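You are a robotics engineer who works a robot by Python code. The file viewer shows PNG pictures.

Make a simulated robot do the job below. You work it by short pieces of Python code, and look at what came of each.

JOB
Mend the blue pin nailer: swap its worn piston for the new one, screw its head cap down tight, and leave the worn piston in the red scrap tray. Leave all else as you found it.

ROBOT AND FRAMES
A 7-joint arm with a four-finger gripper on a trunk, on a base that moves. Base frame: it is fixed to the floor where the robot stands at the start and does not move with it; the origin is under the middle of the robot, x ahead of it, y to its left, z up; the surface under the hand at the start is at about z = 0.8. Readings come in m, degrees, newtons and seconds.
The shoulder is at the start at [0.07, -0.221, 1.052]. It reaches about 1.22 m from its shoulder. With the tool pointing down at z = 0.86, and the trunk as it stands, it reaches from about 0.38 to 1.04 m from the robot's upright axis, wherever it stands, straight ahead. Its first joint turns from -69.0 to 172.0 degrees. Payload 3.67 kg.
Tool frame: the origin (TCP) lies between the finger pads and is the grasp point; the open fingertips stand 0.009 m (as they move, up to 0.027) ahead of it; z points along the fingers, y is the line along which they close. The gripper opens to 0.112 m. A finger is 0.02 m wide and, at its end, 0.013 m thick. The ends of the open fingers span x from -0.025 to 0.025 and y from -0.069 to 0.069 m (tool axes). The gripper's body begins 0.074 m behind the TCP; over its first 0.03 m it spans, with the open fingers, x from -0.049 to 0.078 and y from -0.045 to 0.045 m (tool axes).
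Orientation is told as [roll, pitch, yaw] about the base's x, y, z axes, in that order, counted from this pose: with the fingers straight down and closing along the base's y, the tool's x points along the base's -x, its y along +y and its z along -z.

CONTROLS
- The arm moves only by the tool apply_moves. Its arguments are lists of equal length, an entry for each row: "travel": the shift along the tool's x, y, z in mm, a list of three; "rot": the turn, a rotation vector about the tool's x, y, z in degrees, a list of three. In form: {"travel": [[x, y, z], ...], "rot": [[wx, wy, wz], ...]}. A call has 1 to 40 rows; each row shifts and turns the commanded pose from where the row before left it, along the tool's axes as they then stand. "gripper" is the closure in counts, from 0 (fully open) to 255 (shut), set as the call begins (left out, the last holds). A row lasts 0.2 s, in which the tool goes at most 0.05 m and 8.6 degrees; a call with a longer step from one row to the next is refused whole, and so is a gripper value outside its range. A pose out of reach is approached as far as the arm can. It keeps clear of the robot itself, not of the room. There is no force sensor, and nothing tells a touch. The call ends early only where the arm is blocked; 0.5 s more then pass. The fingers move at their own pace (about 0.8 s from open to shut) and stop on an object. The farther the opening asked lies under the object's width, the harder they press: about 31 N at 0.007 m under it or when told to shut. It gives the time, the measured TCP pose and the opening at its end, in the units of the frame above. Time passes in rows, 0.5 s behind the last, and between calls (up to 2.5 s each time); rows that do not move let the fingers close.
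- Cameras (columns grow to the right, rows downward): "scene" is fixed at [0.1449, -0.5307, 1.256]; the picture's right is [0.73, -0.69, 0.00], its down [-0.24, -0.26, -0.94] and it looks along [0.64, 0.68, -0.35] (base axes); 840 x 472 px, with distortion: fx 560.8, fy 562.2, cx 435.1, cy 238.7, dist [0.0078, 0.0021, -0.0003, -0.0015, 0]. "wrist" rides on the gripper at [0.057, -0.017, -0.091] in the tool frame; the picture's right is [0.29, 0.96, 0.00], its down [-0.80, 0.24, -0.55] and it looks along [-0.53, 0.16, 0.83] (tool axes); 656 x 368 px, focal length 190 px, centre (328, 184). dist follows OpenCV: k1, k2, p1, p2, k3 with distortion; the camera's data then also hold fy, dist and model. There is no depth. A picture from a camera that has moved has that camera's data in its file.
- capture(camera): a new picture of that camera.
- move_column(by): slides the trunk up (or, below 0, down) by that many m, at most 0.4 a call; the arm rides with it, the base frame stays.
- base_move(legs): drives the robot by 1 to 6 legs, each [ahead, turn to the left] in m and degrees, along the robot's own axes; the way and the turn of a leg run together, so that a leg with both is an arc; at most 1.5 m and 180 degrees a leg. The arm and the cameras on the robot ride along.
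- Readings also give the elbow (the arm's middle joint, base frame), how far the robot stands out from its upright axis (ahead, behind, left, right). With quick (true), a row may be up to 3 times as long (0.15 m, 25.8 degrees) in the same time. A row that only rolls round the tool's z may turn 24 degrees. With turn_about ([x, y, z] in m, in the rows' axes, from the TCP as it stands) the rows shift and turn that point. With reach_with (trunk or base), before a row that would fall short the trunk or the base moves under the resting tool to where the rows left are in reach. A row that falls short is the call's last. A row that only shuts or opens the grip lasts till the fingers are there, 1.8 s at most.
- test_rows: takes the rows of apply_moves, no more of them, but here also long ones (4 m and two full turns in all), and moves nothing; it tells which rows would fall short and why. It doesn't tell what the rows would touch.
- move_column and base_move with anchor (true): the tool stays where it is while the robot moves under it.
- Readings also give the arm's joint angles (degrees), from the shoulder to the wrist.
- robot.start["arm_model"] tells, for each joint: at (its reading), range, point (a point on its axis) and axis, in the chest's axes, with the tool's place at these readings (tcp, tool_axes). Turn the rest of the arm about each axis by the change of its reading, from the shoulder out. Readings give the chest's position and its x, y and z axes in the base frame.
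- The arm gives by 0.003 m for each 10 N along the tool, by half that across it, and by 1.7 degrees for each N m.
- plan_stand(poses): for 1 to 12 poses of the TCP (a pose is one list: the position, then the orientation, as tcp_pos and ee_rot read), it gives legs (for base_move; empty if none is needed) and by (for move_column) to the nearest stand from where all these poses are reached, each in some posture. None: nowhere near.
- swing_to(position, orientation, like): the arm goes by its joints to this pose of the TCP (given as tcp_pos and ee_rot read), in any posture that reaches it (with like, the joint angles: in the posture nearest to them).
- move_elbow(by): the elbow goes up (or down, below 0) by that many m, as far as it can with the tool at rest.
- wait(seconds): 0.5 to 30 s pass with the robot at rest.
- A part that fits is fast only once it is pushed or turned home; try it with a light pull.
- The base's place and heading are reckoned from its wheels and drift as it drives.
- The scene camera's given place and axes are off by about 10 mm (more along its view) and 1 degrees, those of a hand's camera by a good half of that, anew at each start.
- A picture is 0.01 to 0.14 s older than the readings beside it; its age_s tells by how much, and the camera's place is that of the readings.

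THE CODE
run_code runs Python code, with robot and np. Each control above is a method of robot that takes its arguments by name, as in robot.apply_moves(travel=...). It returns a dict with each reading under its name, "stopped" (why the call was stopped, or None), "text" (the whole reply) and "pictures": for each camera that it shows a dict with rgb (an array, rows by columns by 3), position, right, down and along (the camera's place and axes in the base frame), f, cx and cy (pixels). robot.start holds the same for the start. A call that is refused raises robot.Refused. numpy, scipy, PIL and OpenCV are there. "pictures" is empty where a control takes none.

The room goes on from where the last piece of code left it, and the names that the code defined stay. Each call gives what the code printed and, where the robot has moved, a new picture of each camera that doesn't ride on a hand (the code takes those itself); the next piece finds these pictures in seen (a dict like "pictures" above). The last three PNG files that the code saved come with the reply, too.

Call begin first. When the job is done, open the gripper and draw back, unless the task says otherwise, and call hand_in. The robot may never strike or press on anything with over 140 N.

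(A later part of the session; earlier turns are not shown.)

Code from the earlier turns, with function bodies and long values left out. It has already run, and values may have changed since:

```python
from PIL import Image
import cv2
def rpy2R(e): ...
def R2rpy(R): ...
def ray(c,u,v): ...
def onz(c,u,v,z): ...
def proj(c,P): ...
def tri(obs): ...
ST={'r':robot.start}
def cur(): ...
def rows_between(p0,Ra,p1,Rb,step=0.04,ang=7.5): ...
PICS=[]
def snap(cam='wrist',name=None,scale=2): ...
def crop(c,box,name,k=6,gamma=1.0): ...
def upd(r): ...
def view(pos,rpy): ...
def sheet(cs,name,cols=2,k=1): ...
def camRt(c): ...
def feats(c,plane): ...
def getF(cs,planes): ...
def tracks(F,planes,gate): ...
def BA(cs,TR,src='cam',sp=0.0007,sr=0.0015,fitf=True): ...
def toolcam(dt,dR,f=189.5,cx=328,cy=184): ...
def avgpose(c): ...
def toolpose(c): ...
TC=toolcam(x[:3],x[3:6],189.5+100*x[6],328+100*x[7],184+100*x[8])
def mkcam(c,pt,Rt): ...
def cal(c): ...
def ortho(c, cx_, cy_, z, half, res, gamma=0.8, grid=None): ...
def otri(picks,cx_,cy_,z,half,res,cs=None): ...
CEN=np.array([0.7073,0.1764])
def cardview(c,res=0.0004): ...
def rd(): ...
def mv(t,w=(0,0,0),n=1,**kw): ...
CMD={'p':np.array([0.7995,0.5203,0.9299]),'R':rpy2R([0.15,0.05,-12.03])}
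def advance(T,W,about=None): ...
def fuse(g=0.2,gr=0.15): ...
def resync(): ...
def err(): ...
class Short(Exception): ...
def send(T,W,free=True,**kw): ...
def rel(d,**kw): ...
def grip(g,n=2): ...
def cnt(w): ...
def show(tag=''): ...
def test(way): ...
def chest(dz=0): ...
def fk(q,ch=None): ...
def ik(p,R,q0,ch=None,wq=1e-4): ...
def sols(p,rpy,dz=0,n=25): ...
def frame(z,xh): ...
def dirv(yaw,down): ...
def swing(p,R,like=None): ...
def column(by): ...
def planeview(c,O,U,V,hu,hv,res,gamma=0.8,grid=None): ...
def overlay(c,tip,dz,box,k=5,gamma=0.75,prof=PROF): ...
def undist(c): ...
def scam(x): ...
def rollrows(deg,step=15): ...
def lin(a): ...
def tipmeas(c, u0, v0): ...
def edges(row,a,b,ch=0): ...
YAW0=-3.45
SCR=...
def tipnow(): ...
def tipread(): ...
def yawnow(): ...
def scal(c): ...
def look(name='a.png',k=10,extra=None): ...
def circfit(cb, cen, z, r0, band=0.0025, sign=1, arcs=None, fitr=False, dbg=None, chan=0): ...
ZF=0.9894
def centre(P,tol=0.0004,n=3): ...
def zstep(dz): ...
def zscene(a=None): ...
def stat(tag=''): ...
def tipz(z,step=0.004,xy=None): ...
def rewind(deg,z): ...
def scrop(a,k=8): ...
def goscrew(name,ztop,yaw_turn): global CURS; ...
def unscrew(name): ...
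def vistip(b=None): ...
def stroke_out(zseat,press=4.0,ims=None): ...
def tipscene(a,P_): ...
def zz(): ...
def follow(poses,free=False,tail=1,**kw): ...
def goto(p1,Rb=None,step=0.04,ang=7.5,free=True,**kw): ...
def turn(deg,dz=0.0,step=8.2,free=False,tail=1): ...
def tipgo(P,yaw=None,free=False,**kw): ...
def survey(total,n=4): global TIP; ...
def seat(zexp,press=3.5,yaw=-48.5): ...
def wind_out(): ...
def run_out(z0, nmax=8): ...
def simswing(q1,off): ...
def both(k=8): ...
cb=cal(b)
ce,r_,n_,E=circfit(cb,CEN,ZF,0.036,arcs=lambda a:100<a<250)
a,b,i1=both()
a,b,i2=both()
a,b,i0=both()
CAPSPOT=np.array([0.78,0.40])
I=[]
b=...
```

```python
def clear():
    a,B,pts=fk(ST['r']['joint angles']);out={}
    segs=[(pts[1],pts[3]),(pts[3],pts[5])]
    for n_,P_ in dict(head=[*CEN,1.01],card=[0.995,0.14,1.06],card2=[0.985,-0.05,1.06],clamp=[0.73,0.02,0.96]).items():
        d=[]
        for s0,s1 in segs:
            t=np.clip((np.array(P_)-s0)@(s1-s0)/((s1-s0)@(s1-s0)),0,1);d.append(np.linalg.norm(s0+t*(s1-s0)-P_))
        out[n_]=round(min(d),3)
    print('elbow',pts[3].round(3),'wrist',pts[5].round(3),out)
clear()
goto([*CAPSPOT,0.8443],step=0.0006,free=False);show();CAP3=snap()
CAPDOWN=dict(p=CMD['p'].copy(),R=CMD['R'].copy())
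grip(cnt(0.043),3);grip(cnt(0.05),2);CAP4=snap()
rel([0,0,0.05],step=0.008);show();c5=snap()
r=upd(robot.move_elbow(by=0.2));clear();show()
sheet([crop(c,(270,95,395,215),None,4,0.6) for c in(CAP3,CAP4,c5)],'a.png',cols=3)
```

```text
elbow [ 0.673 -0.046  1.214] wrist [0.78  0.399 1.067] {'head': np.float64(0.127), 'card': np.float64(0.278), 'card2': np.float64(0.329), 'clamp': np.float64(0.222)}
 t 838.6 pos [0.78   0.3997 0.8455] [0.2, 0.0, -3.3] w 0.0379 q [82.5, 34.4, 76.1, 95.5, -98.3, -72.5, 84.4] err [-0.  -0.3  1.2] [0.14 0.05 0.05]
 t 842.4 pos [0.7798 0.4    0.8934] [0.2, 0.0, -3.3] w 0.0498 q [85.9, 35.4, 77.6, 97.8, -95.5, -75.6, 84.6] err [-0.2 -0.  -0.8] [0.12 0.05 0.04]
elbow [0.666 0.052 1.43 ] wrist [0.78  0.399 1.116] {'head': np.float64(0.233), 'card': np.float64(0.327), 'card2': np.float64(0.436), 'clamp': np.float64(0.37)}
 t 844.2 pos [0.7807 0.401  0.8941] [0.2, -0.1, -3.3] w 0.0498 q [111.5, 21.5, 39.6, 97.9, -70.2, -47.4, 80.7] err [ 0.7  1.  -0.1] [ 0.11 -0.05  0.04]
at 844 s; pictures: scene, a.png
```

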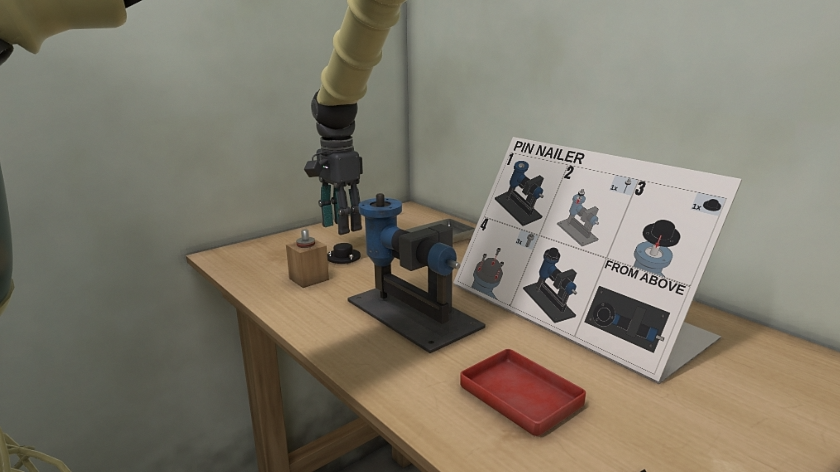

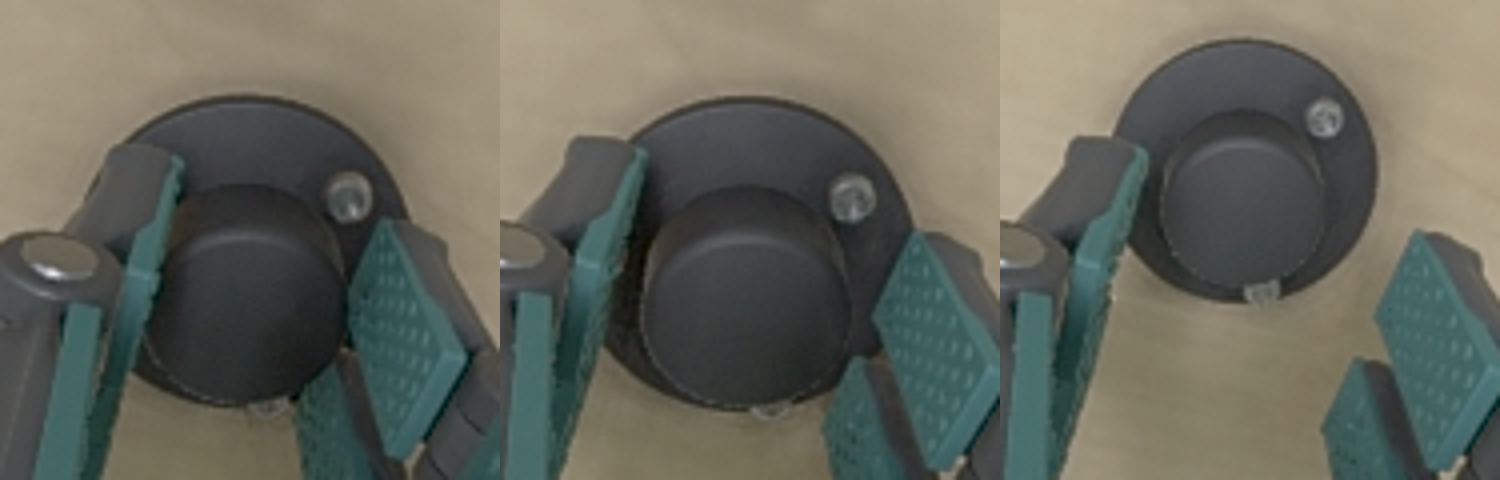

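```python
goto([0.78,0.40,1.08],step=0.03);grip(cnt(0.09))
goto([0.745,0.19,1.07],[0,0,YAW0]);goto([0.745,0.19,1.04],step=0.015);show();H1=cal(snap())
goto([0.72,0.18,1.05],[0,0,86.55]);show();H2=cal(snap())
goto([0.70,0.18,1.05],[0,0,176.55]);show();H3=cal(snap())
goto([*CEN,1.06],[0,0,YAW0]);show();H4=cal(snap())
sheet([ortho(c,*CEN,0.9834,0.045,0.00015,0.6,grid=0.01) for c in(H1,H2,H3,H4)],'a.png',cols=2)
```

```text
t 851.5 pos [0.7447 0.1905 1.039 ] [0.2, 0.0, -3.4] w 0.0901 q [131.9, 45.8, 32.5, 116.6, -72.6, -57.2, 72.4] err [-0.3  0.4 -0.8] [0.14 0.01 0.03]
 t 854.5 pos [0.7193 0.1799 1.0504] [0.1, 0.1, 86.6] w 0.0901 q [129.7, 52.0, 38.9, 120.3, -77.3, -64.0, -14.2] err [-0.6 -0.1  0.4] [-0.05  0.08  0.02]
 t 857.3 pos [0.6994 0.1791 1.0509] [0.1, 0.0, 176.5] w 0.0901 q [126.7, 55.2, 43.9, 123.0, -80.2, -67.5, -101.3] err [-0.5 -0.8  0.7] [-0.05 -0.02 -0.07]
  !! out of reach, approached as far as the arm can: row 11 (row 11: joint 7 at its end (1 is at the shoulder); short by 0.001 m and 7.0 degrees)
t: 860.8
tcp_pos: [0.7034, 0.1773, 1.0535]
ee_rot: [-0.1, -0.1, -111.1]
gripper_width: 0.0901
joint angles: [98.1, 63.5, 79.9, 122.6, -88.5, -85.8, -172.5]
elbow: [0.554, -0.2787, 1.3105]
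out of reach, approached as far as the arm can: row 11 (row 11: joint 7 at its end (1 is at the shoulder); short by 0.001 m and 7.0 degrees)
joints allow a turn about the tool's z of: [340.0, 0.0]
trunk travel left (down, up): [-0.73, 0.11]
robot x, y, heading: [0.0327, 0.259, 17.8]
stands out: [0.678, 0.28, 0.3, 0.756]
chest position: [0.0348, 0.2582, 1.2811]
chest axes: [[0.952, 0.306, 0.0], [-0.306, 0.952, 0.0006], [0.0002, -0.0006, 1.0]]
err (array([-3.9,  0.9, -6.5]), array([  -0.21,    0.05, -107.67]))
Traceback (most recent call last):
  File "code65", line 6, in <module>
    goto([*CEN,1.06],[0,0,YAW0]);show();H4=cal(snap())
    ~~~~^^^^^^^^^^^^^^^^^^^^^^^^
  File "code52", line 14, in goto
    return follow([(p0+(p1-p0)*i/n,Ra@Rot.from_rotvec(rv*i/n).as_matrix()) for i in range(1,n+1)],free,**kw)
  File "code52", line 7, in follow
    return send(T+[[0,0,0]]*tail,W+[[0,0,0]]*tail,free,**kw)
  File "code19", line 21, in send
    print(r['text']);print('err',err());resync();raise Short()
                                                 ^^^^^^^^^^^^^
Short
at 861 s; pictures: scene
```

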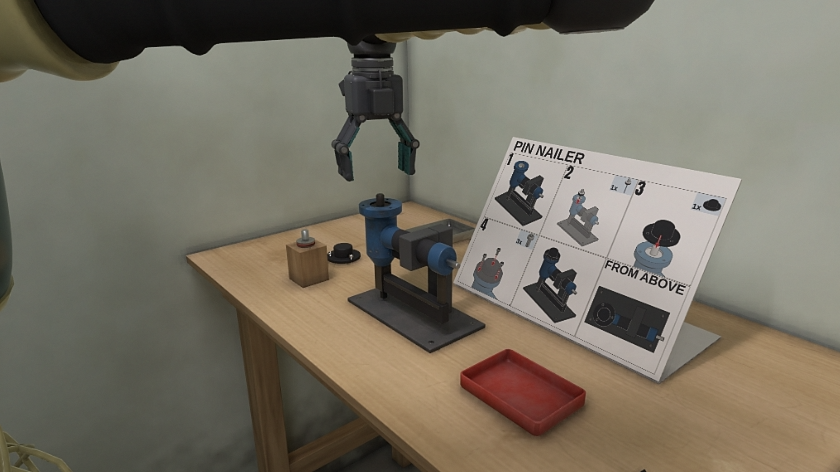

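```python
goto([*CEN,1.07],[0,0,150]);fuse(0.6,0.6);goto([*CEN,1.07],[0,0,60]);fuse(0.4,0.4)
upd(robot.move_elbow(by=0.12));fuse(0.3,0.3)
goto([*CEN,1.06],[0,0,YAW0]);show();H4=cal(snap())
sheet([ortho(c,*CEN,0.9834,0.045,0.00015,0.6,grid=0.01) for c in(H1,H2,H3,H4)],'a.png',cols=2)
```

```text
t 871.2 pos [0.709  0.1762 1.0602] [-0.1, 0.2, -3.7] w 0.0901 q [128.1, 54.9, 42.6, 122.0, -78.9, -67.3, 77.4] err [ 1.3 -0.2  0.2] [-0.1   0.21 -0.19]
at 871 s; pictures: scene, a.png
```

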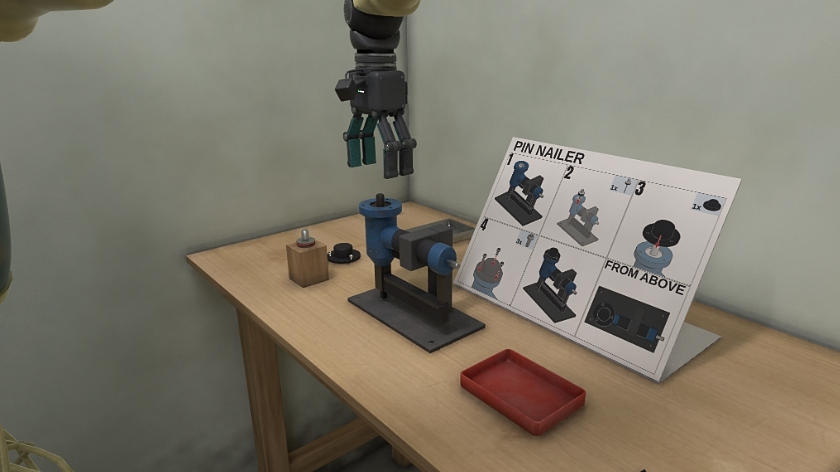

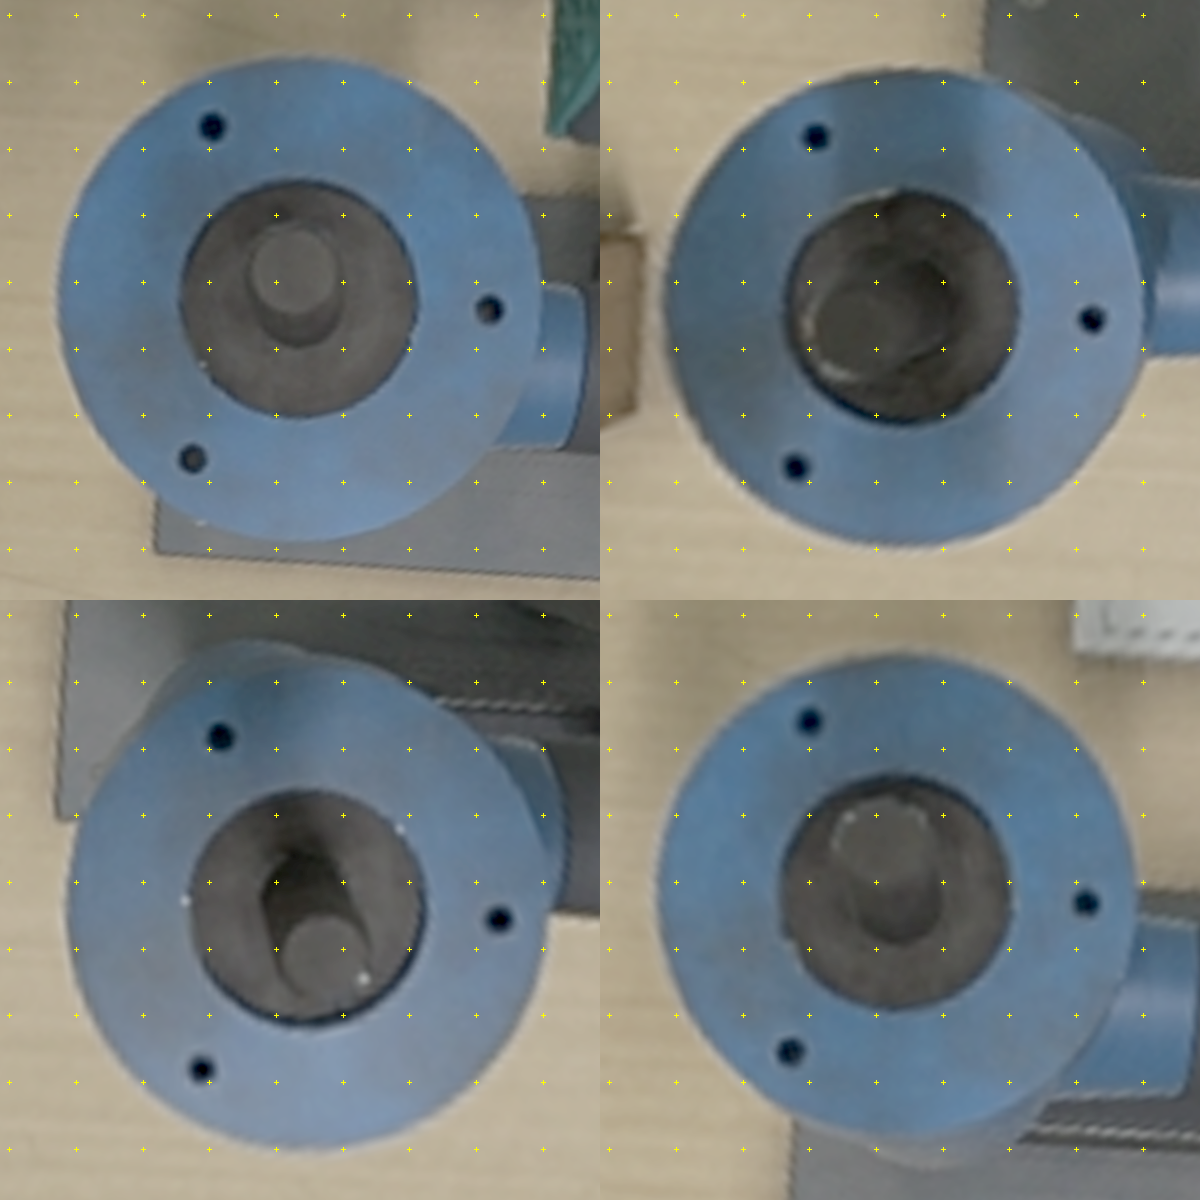

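```python
cs=[H1,H2,H3,H4];ph=(*CEN,0.9834,0.045,0.00015)
HOLE={}
for n_,pk in dict(A={0:(212,127),1:(216,136),2:(220,137),3:(209,121)},B={0:(489,310),1:(492,319),2:(499,319),3:(486,303)},C={0:(193,458),1:(196,467),2:(202,469),3:(190,452)},knob={0:(294,271),1:(255,330),2:(327,360),3:(283,245)}).items():
    HOLE[n_]=otri(pk,*ph,cs=cs);print(n_,HOLE[n_])
ZB=0.9845
def headfit(b=None,arcs=None):
    b=b or snap();cb=cal(b);g=lin(cb['rgb']);out=[]
    # dark threaded holes as landmarks
    for n_ in 'ABC':
        P_=np.array([*SCR[n_][:2],ZB]);im=planeview(cb,P_,[1,0,0],[0,1,0],0.005,0.005,0.0001,gamma=1).astype(float)
        bl=im[:,:,2];bg=np.percentile(bl,75)
        if np.median(im[:,:,2]-im[:,:,0])<12: continue
        m_=(bl<bg*0.62).astype(np.uint8);n,lab,st,ce=cv2.connectedComponentsWithStats(m_)
        for i in range(1,n):
            if 500<st[i,4]<1900 and st[i,0]>0 and st[i,1]>0 and st[i,0]+st[i,2]<100 and st[i,1]+st[i,3]<100: out.append((ce[i]-50)*0.0001)
    return cb,np.array(out)
for c in cs:
    cb,o=headfit(PICS[c['id']]);print((o*1000).round(2).tolist())
grip(cnt(0.04))
def over_head(z,n=2,tol=0.0003):
    goto([*CEN,z],[0,0,YAW0],step=0.01,free=False)
    for i in range(n):
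        cb,o=headfit()
        if len(o)==0: print('no holes');break
        true=cb['pt'][:2]-o.mean(0);d=true-CMD['p'][:2];print('  true-cmd',(d*1000).round(2),len(o))
        CMD['p'][:2]+=d
        if np.linalg.norm(d)<tol: break
        goto([*CEN,z],free=False)
over_head(1.045)
goto([*CEN,1.0140],step=0.005,free=False);show()
a,b,i0=both()
grip(cnt(0.018));grip(cnt(0.008));show();grip(255,3);show();a,b,i1=both()
PISPOSE=CMD['p'].copy()
rel([0,0,0.004],step=0.001,free=False);show();a,b,i2=both()
sheet([i0[0],i1[0],i2[0],i0[1],i1[1],i2[1]],'a.png',cols=3)
```

```text
A (array([0.7323, 0.1889, 0.9858]), [0.5, 1.0, 0.3, 0.8])
B (array([0.7054, 0.1479, 0.986 ]), [0.6, 1.0, 0.5, 0.9])
C (array([0.6834, 0.1916, 0.9862]), [0.5, 0.9, 0.4, 0.8])
knob (array([0.7069, 0.1759, 1.0026]), [0.7, 1.1, 0.6, 0.9])
[[-0.01, 0.23], [0.1, 0.28], [0.0, 0.28]]
[[-1.1, -0.82], [-0.97, -0.45], [-0.83, -0.63]]
[[-0.84, -0.87], [-0.76, -0.9], [-0.88, -0.92]]
[[0.57, 0.49], [0.85, 0.79], [0.8, 0.44]]
  true-cmd [ 0.15 -0.46] 2
  true-cmd [0.81 0.43] 2
 t 875.8 pos [0.7075 0.1763 1.0134] [-0.1, 0.2, -3.7] w 0.0395 q [124.2, 53.9, 41.1, 121.7, -82.7, -63.4, 78.9] err [ 0.2 -0.1 -0.6] [-0.1   0.21 -0.29]
 t 877.4 pos [0.707  0.1764 1.0136] [-0.4, -0.1, -3.6] w 0.0092 q [124.3, 53.7, 40.9, 121.9, -83.1, -63.4, 79.4] err [-0.3 -0.  -0.4] [-0.42 -0.07 -0.19]
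 t 883.0 pos [0.707  0.1764 1.0136] [-0.4, -0.1, -3.6] w 0.0092 q [124.3, 53.7, 40.9, 121.9, -83.1, -63.4, 79.4] err [-0.3 -0.  -0.4] [-0.42 -0.07 -0.19]
 t 884.1 pos [0.7064 0.1756 1.0189] [-0.3, -0.1, -3.5] w 0.0092 q [124.8, 53.9, 40.9, 122.0, -82.7, -63.7, 79.1] err [-0.9 -0.8  0.9] [-0.32 -0.08 -0.09]
at 884 s; pictures: scene, a.png
```

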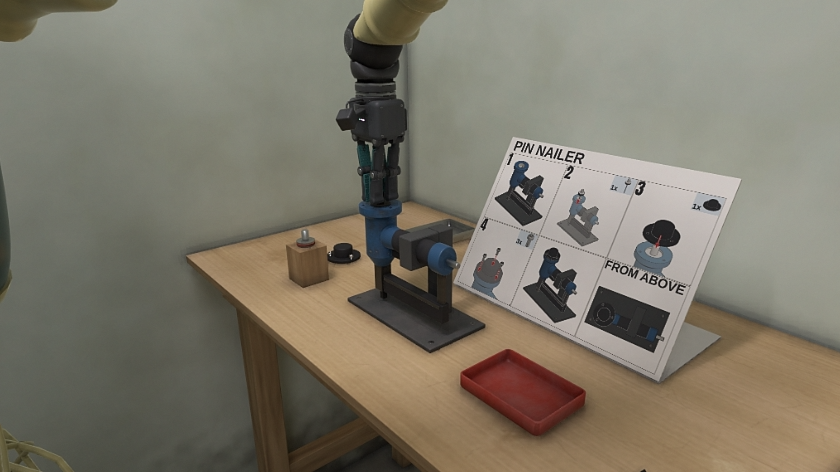

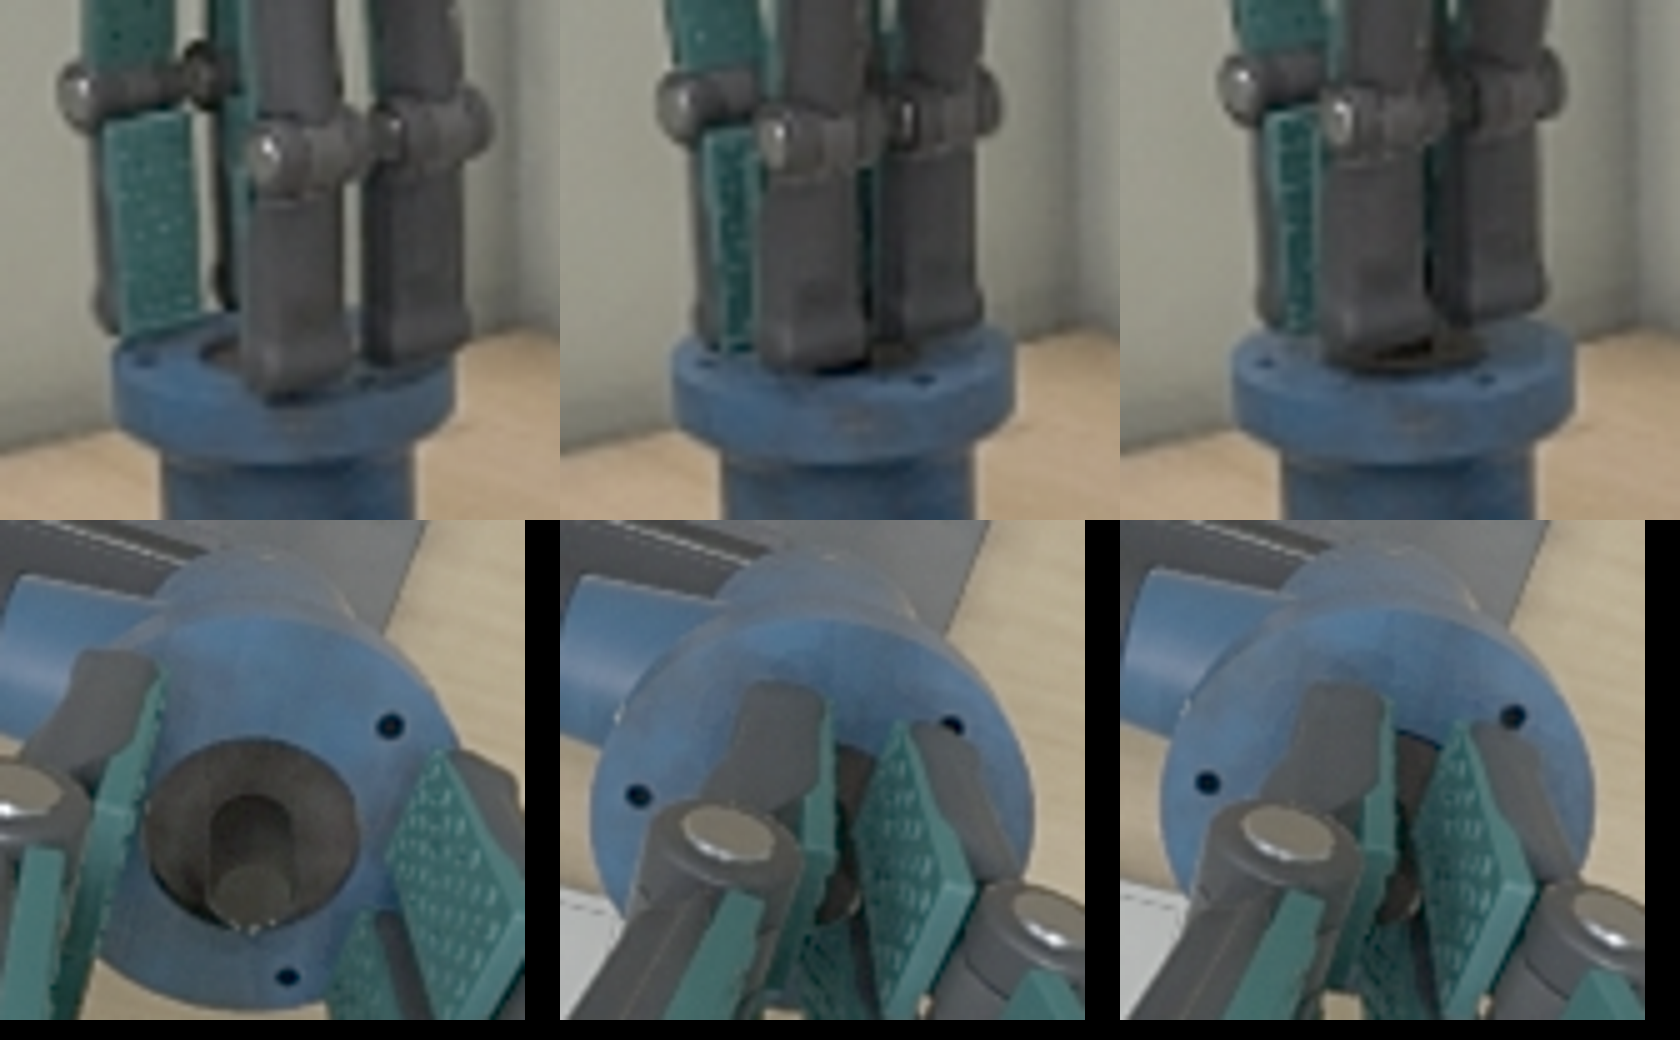

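```python
I=[]
for dz in(0.008,0.018,0.03,0.04):
    rel([0,0,dz],step=0.003,free=False);show();a=snap('scene');I.append(np.array(crop(a,(350,110,410,225),None,7,0.7)))
    if err()[0][2]<-5: break
sheet(I,'a.png',cols=len(I));WORN=snap(name='b.png');WORNS=a
```

```text
t 885.0 pos [0.7056 0.1763 1.0271] [-0.2, -0.1, -3.5] w 0.0086 q [125.6, 54.0, 41.0, 122.1, -82.1, -64.2, 78.9] err [-1.7 -0.1  1.1] [-0.22 -0.08 -0.09]
 t 886.6 pos [0.7073 0.1769 1.043 ] [-0.5, 0.0, -3.6] w 0.0086 q [126.5, 54.7, 42.3, 122.2, -80.9, -66.1, 78.4] err [-0.   0.5 -1. ] [-0.52  0.04 -0.19]
 t 888.9 pos [0.7066 0.1764 1.073 ] [-0.3, -0.1, -3.6] w 0.0086 q [129.4, 54.9, 42.7, 122.3, -78.2, -68.1, 77.4] err [-0.7 -0.  -1. ] [-0.32 -0.08 -0.19]
 t 892.0 pos [0.7071 0.1765 1.1143] [-0.3, -0.1, -3.6] w 0.0086 q [132.2, 55.4, 44.4, 122.0, -75.0, -71.5, 76.2] err [-0.2  0.1  0.3] [-0.32 -0.08 -0.19]
at 892 s; pictures: scene, a.png, b.png
```

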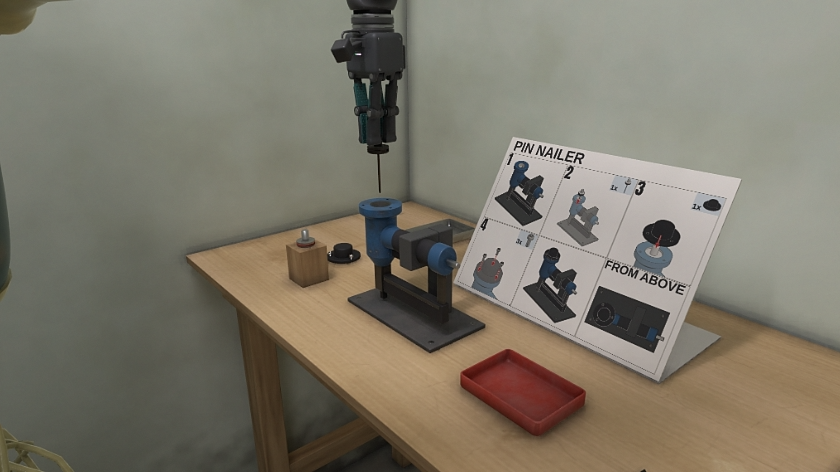

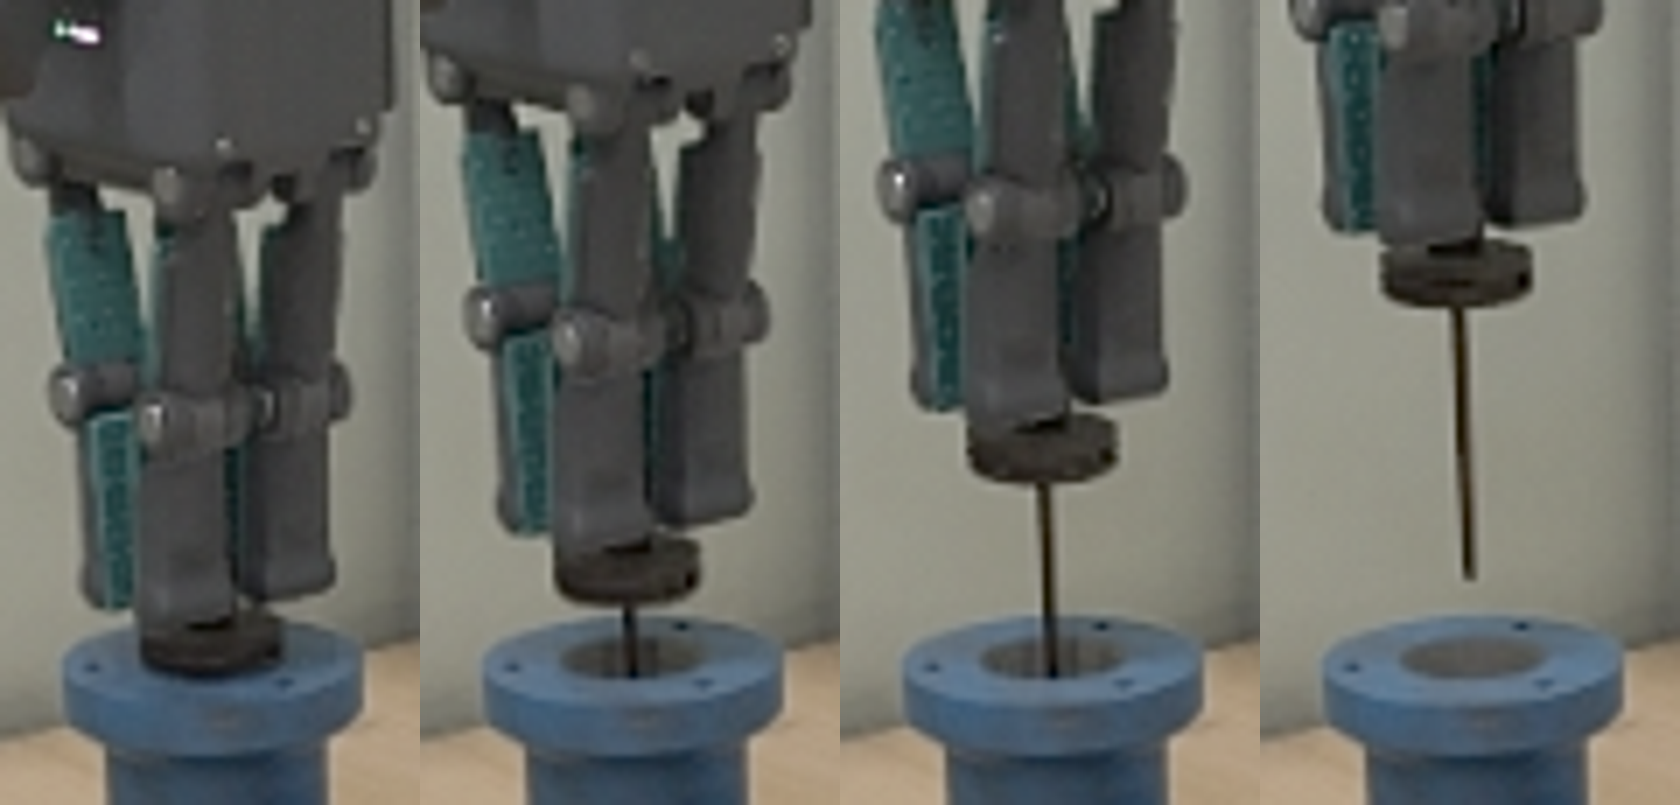

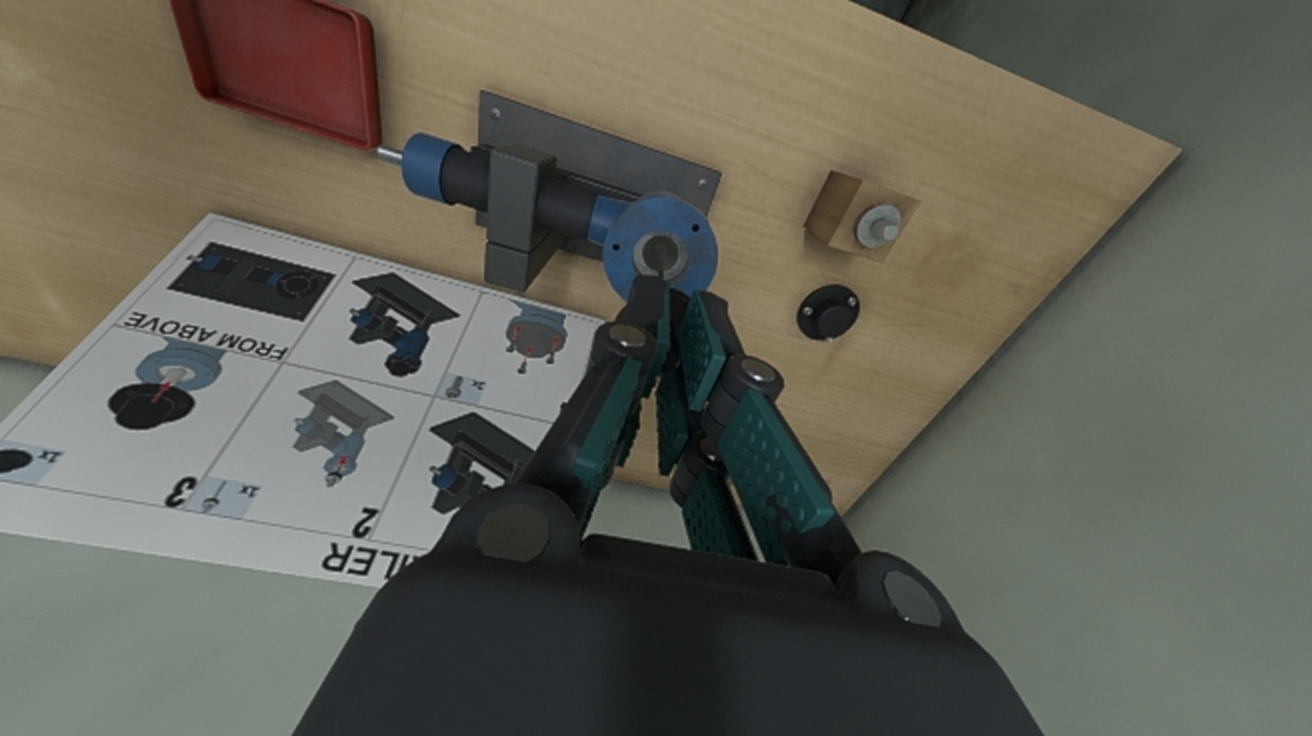

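```python
I=[]
rel([0,0,0.02],step=0.01)
for yw in(YAW0,YAW0+45,YAW0+90,YAW0+135):
    goto(CMD['p'],[0,0,yw]);a=snap('scene');I.append(np.array(crop(a,(360,125,400,195),None,9,0.7)))
sheet(I,'a.png',cols=4)
goto(CMD['p'],[0,0,60]);goto(CMD['p'],[0,0,YAW0])
off=rpy2R([0,0,YAW0])@TC['position']
goto([CEN[0]-off[0],CEN[1]-off[1],1.134]);goto([CEN[0]-off[0],CEN[1]-off[1],1.05],step=0.02);show()
B1=cal(snap());Image.fromarray(ortho(B1,*CEN,0.9845,0.04,0.0001,0.5,grid=0.01)).save('b.png')
rel([0,0,0.09],step=0.03)
goto([0.70,-0.10,1.13]);T1=cal(snap());goto([0.68,-0.19,1.0]);show();T2=cal(snap())
sheet([ortho(c,0.67,-0.17,0.825,0.12,0.0004,grid=0.02) for c in(T1,T2)],'c.png')
```

```text
t 907.1 pos [0.7795 0.1942 1.0505] [-0.1, 0.1, -3.3] w 0.0086 q [123.9, 50.0, 44.4, 111.5, -75.7, -66.3, 71.0] err [-0.4 -1.2  0.4] [-0.04  0.03  0.1 ]
 t 912.8 pos [ 0.6798 -0.1895  1.0011] [-0.1, 0.1, -3.3] w 0.0086 q [143.0, 107.1, 40.7, 119.2, -101.2, -98.9, 38.7] err [-0.1  0.4  0.9] [-0.04  0.01  0.06]
at 913 s; pictures: scene, a.png, b.png, c.png
```

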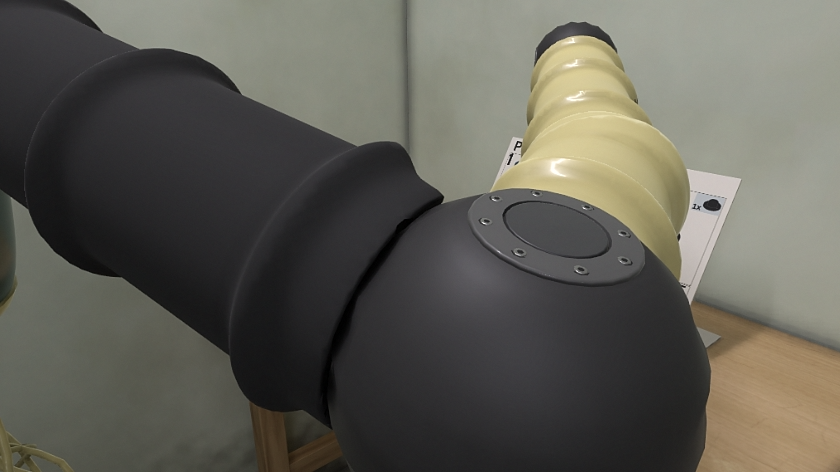

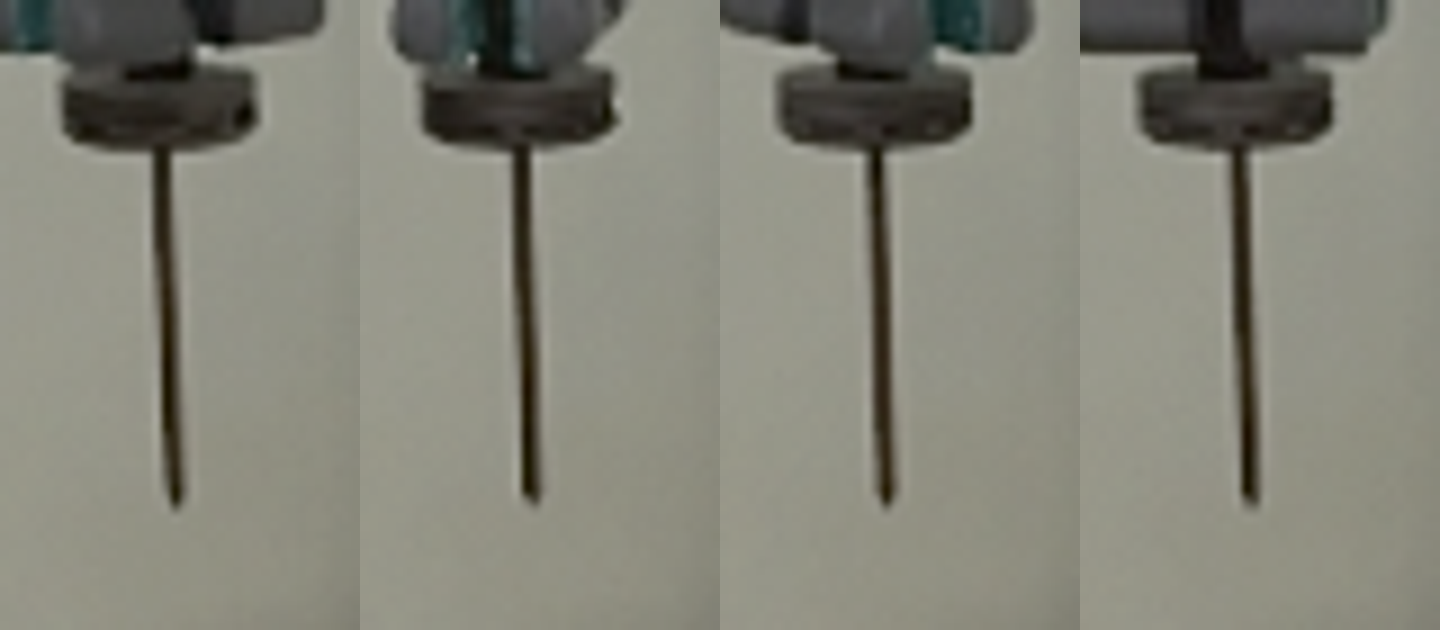

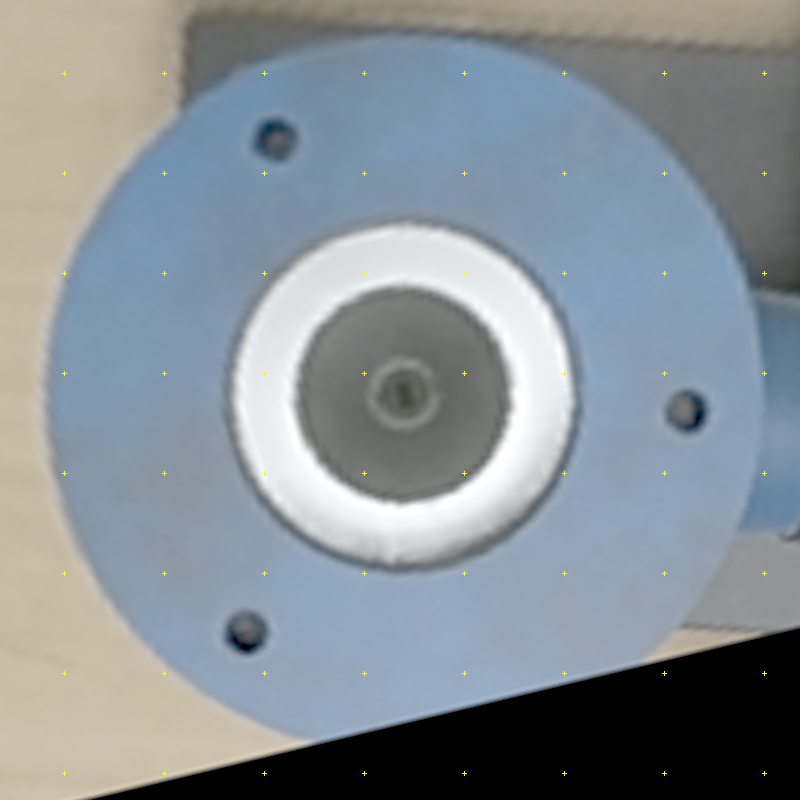

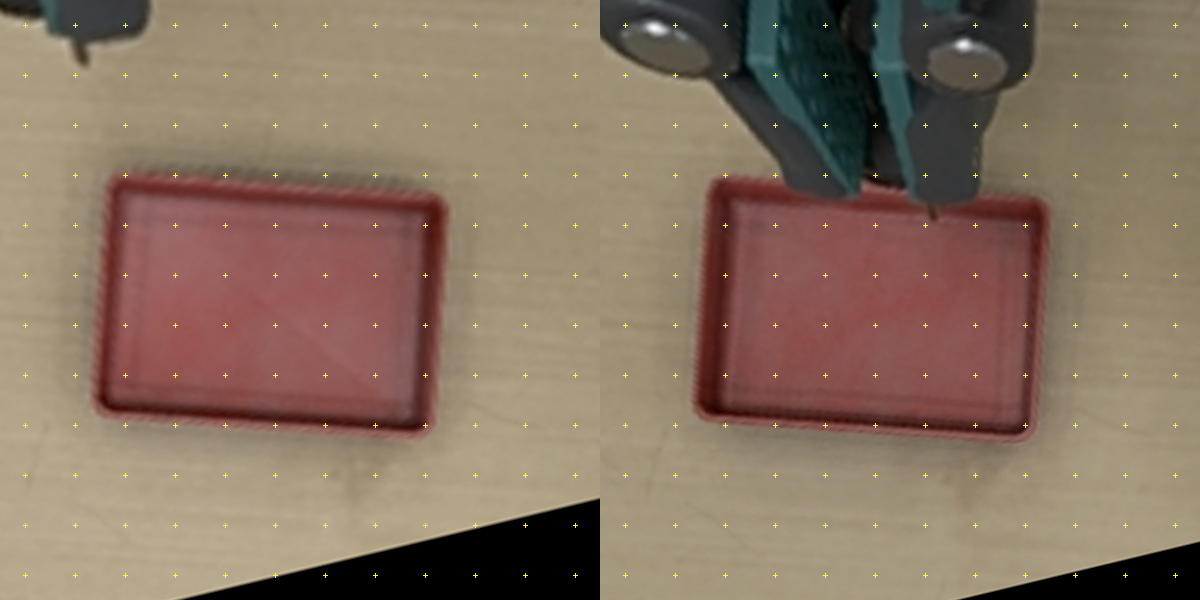

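```python
upd(robot.move_elbow(by=0.15));fuse(0.3,0.3);print(ST['r']['elbow'])
RT=rpy2R([60,0,YAW0]);ROD=np.array([0,0,0.1075])
tipT=np.array([0.6705,-0.111,0.8065]);PT_=tipT-RT@ROD;print(PT_)
test([([0.668,-0.21,0.98],RT),(PT_,RT),(PT_-RT[:,2]*0.03,RT)])
goto([0.668,-0.21,0.98],RT);show();clear()
goto(PT_+[0,0,0.03],step=0.02);show();clear()
goto(PT_,step=0.005,free=False);show()
snap(name='a.png');
```

```text
[0.2755, -0.4413, 1.2883]
[ 0.6649 -0.2039  0.8602]
every row is in reach
 t 919.5 pos [ 0.6653 -0.2076  0.9814] [60.0, -0.6, -3.5] w 0.0086 q [108.2, 110.5, 55.8, 102.4, -38.0, -67.8, -5.8] err [-2.1  1.9  1.1] [-0.05 -0.47 -0.03]
elbow [ 0.195 -0.47   1.226] wrist [ 0.652 -0.399  1.092] {'head': np.float64(0.584), 'card': np.float64(0.64), 'card2': np.float64(0.483), 'clamp': np.float64(0.446)}
 t 921.6 pos [ 0.6652 -0.2039  0.8903] [60.0, -0.5, -3.5] w 0.0086 q [109.0, 106.2, 44.1, 97.6, -32.6, -62.6, -16.7] err [0.3 0.  0.1] [-0.04 -0.31 -0.02]
elbow [ 0.23  -0.464  1.222] wrist [ 0.652 -0.395  1.002] {'head': np.float64(0.574), 'card': np.float64(0.638), 'card2': np.float64(0.483), 'clamp': np.float64(0.424)}
 t 923.2 pos [ 0.6634 -0.2033  0.8604] [60.0, -0.5, -3.5] w 0.0086 q [110.2, 104.1, 38.9, 95.5, -29.5, -60.8, -21.2] err [-1.5  0.6  0.2] [-0.04 -0.31 -0.02]
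at 923 s; pictures: scene, a.png
```

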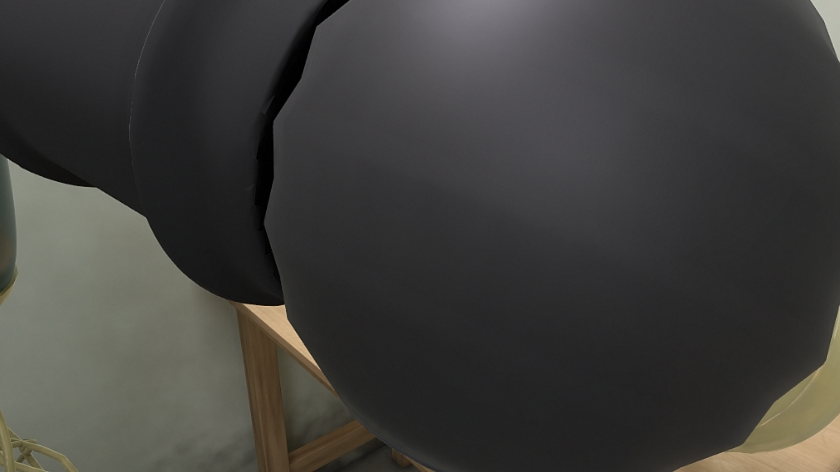

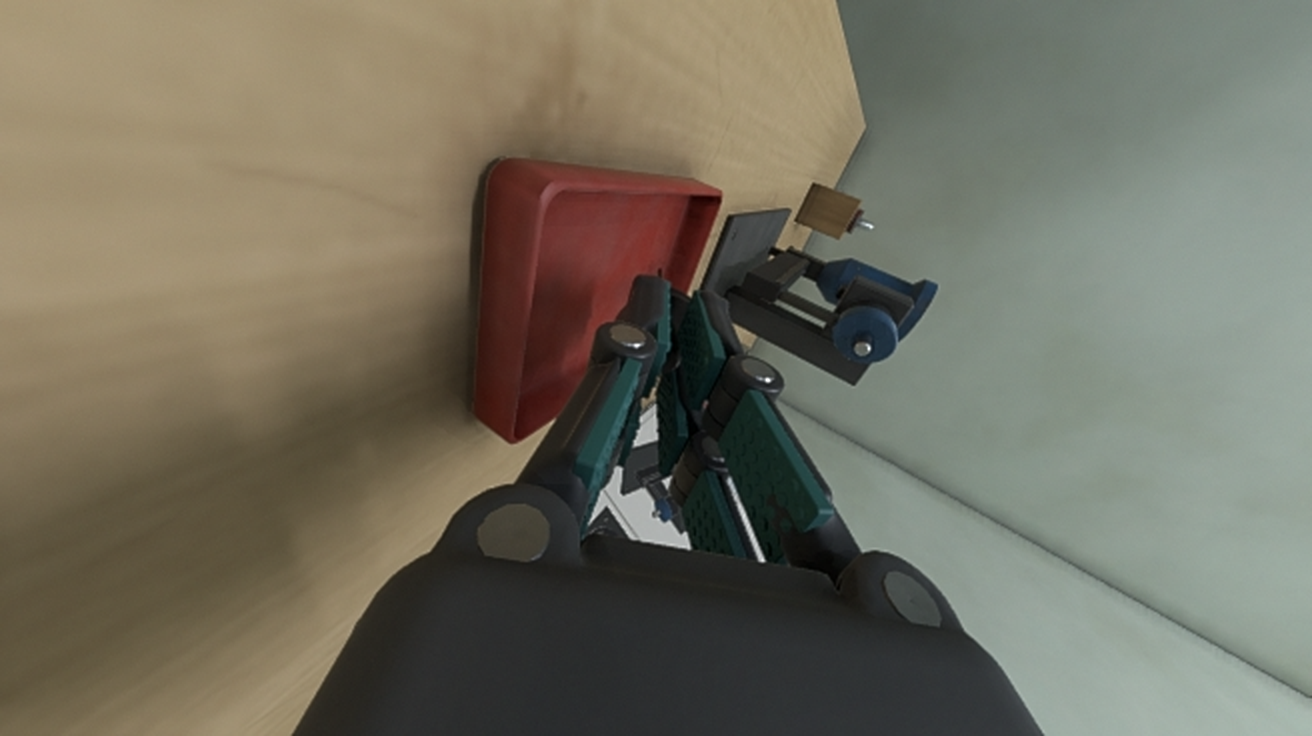

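```python
rel([0,0,-0.0015],step=0.001,free=False)
grip(cnt(0.016),2);grip(cnt(0.022),2);c0=snap();grip(cnt(0.028),2);c1=snap()
rel(-RT[:,2]*0.02,step=0.002,free=False);c2=snap()
rel([0,0,0.10],step=0.02);c3=snap();show()
sheet([crop(c,(220,60,400,240),None,3,0.7) for c in(c0,c1,c2)]+[crop(c3,(120,60,300,240),None,3,0.7)],'a.png',cols=2)
goto([0.68,-0.17,1.0],[0,0,YAW0]);grip(cnt(0.08));snap(name='b.png');
```

```text
t 931.2 pos [ 0.6635 -0.2215  0.9694] [60.1, 0.0, -3.6] w 0.0276 q [106.6, 110.3, 57.1, 100.1, -36.4, -69.8, -7.5] err [-0.3 -0.2  0.5] [ 0.08  0.15 -0.11]
at 937 s; pictures: scene, a.png, b.png
```

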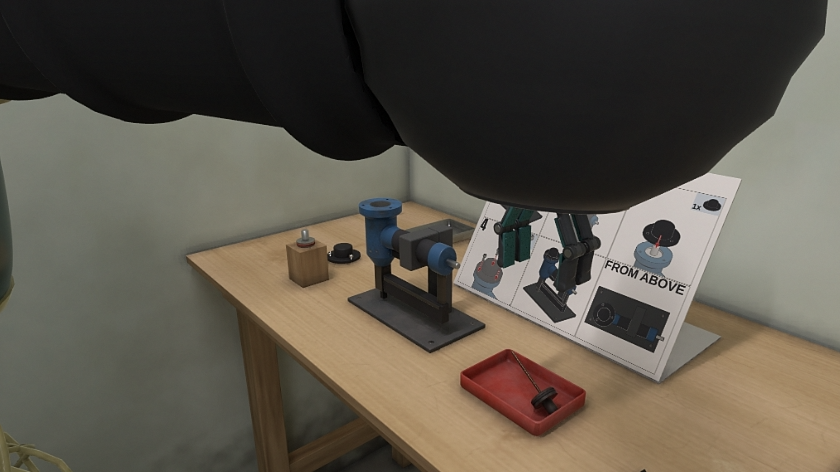

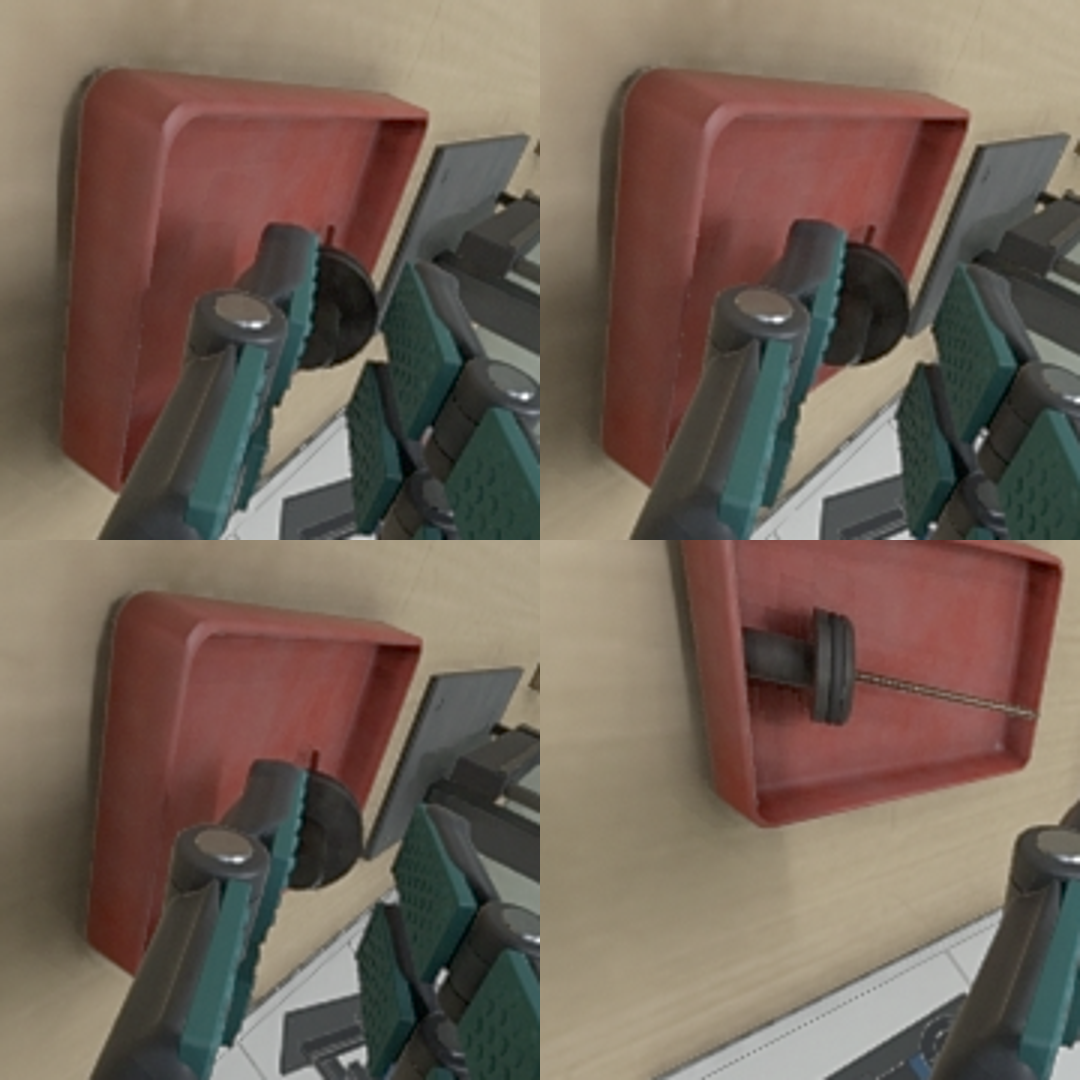

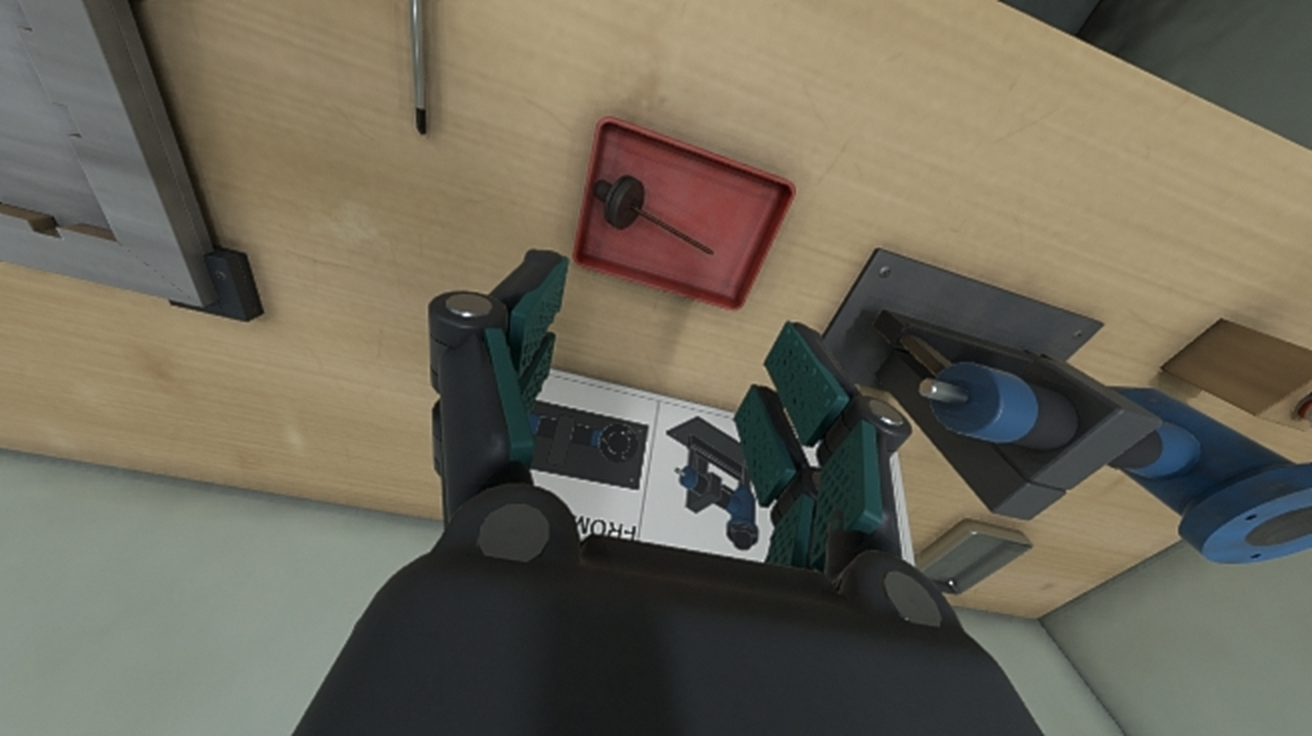

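```python
goto([0.68,-0.15,1.12]);goto([0.68,0.20,1.12]);upd(robot.move_elbow(by=0.15));fuse(0.3,0.3)
NP=np.array([0.6681,0.3592])
goto([*NP,1.08]);goto([*NP,0.95],step=0.02);show();clear()
grip(cnt(0.04))
for i in range(2):
    b=snap();cb=cal(b);ce,r_,n_,E=circfit(cb,NP,0.8812,0.0176,sign=-1,fitr=True,chan=2)
    d=cb['pt'][:2]-(ce-NP)-CMD['p'][:2];print((ce-NP)*1000,r_,n_,'true-cmd',d*1000)
    CMD['p'][:2]+=0.8*d;goto([*NP,0.95 if i==0 else 0.9135],step=0.005,free=False)
show();c0=snap()
sheet([crop(c,(280,105,385,205),None,5,0.7) for c in(b,c0)],'a.png')
```

```text
t 946.8 pos [0.6687 0.3604 0.9507] [-0.1, 0.1, -3.6] w 0.0796 q [111.2, 33.4, 50.3, 116.5, -85.0, -58.0, 96.9] err [0.5 1.  0.6] [-0.08  0.04 -0.06]
elbow [ 0.657 -0.049  1.424] wrist [0.67  0.361 1.172] {'head': np.float64(0.238), 'card': np.float64(0.391), 'card2': np.float64(0.448), 'clamp': np.float64(0.365)}
[0.5387 0.6217] 0.01764056125681517 109 true-cmd [ 1.215  -0.0525]
[-0.4834 -0.4218] 0.01757137609330553 109 true-cmd [ 0.2996 -0.2186]
 t 950.0 pos [0.6669 0.3585 0.9129] [0.0, 0.1, -3.6] w 0.0396 q [108.9, 32.3, 48.7, 115.7, -87.7, -55.7, 98.3] err [-1.2 -0.7 -0.6] [ 0.02  0.03 -0.06]
at 950 s; pictures: scene, a.png
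```

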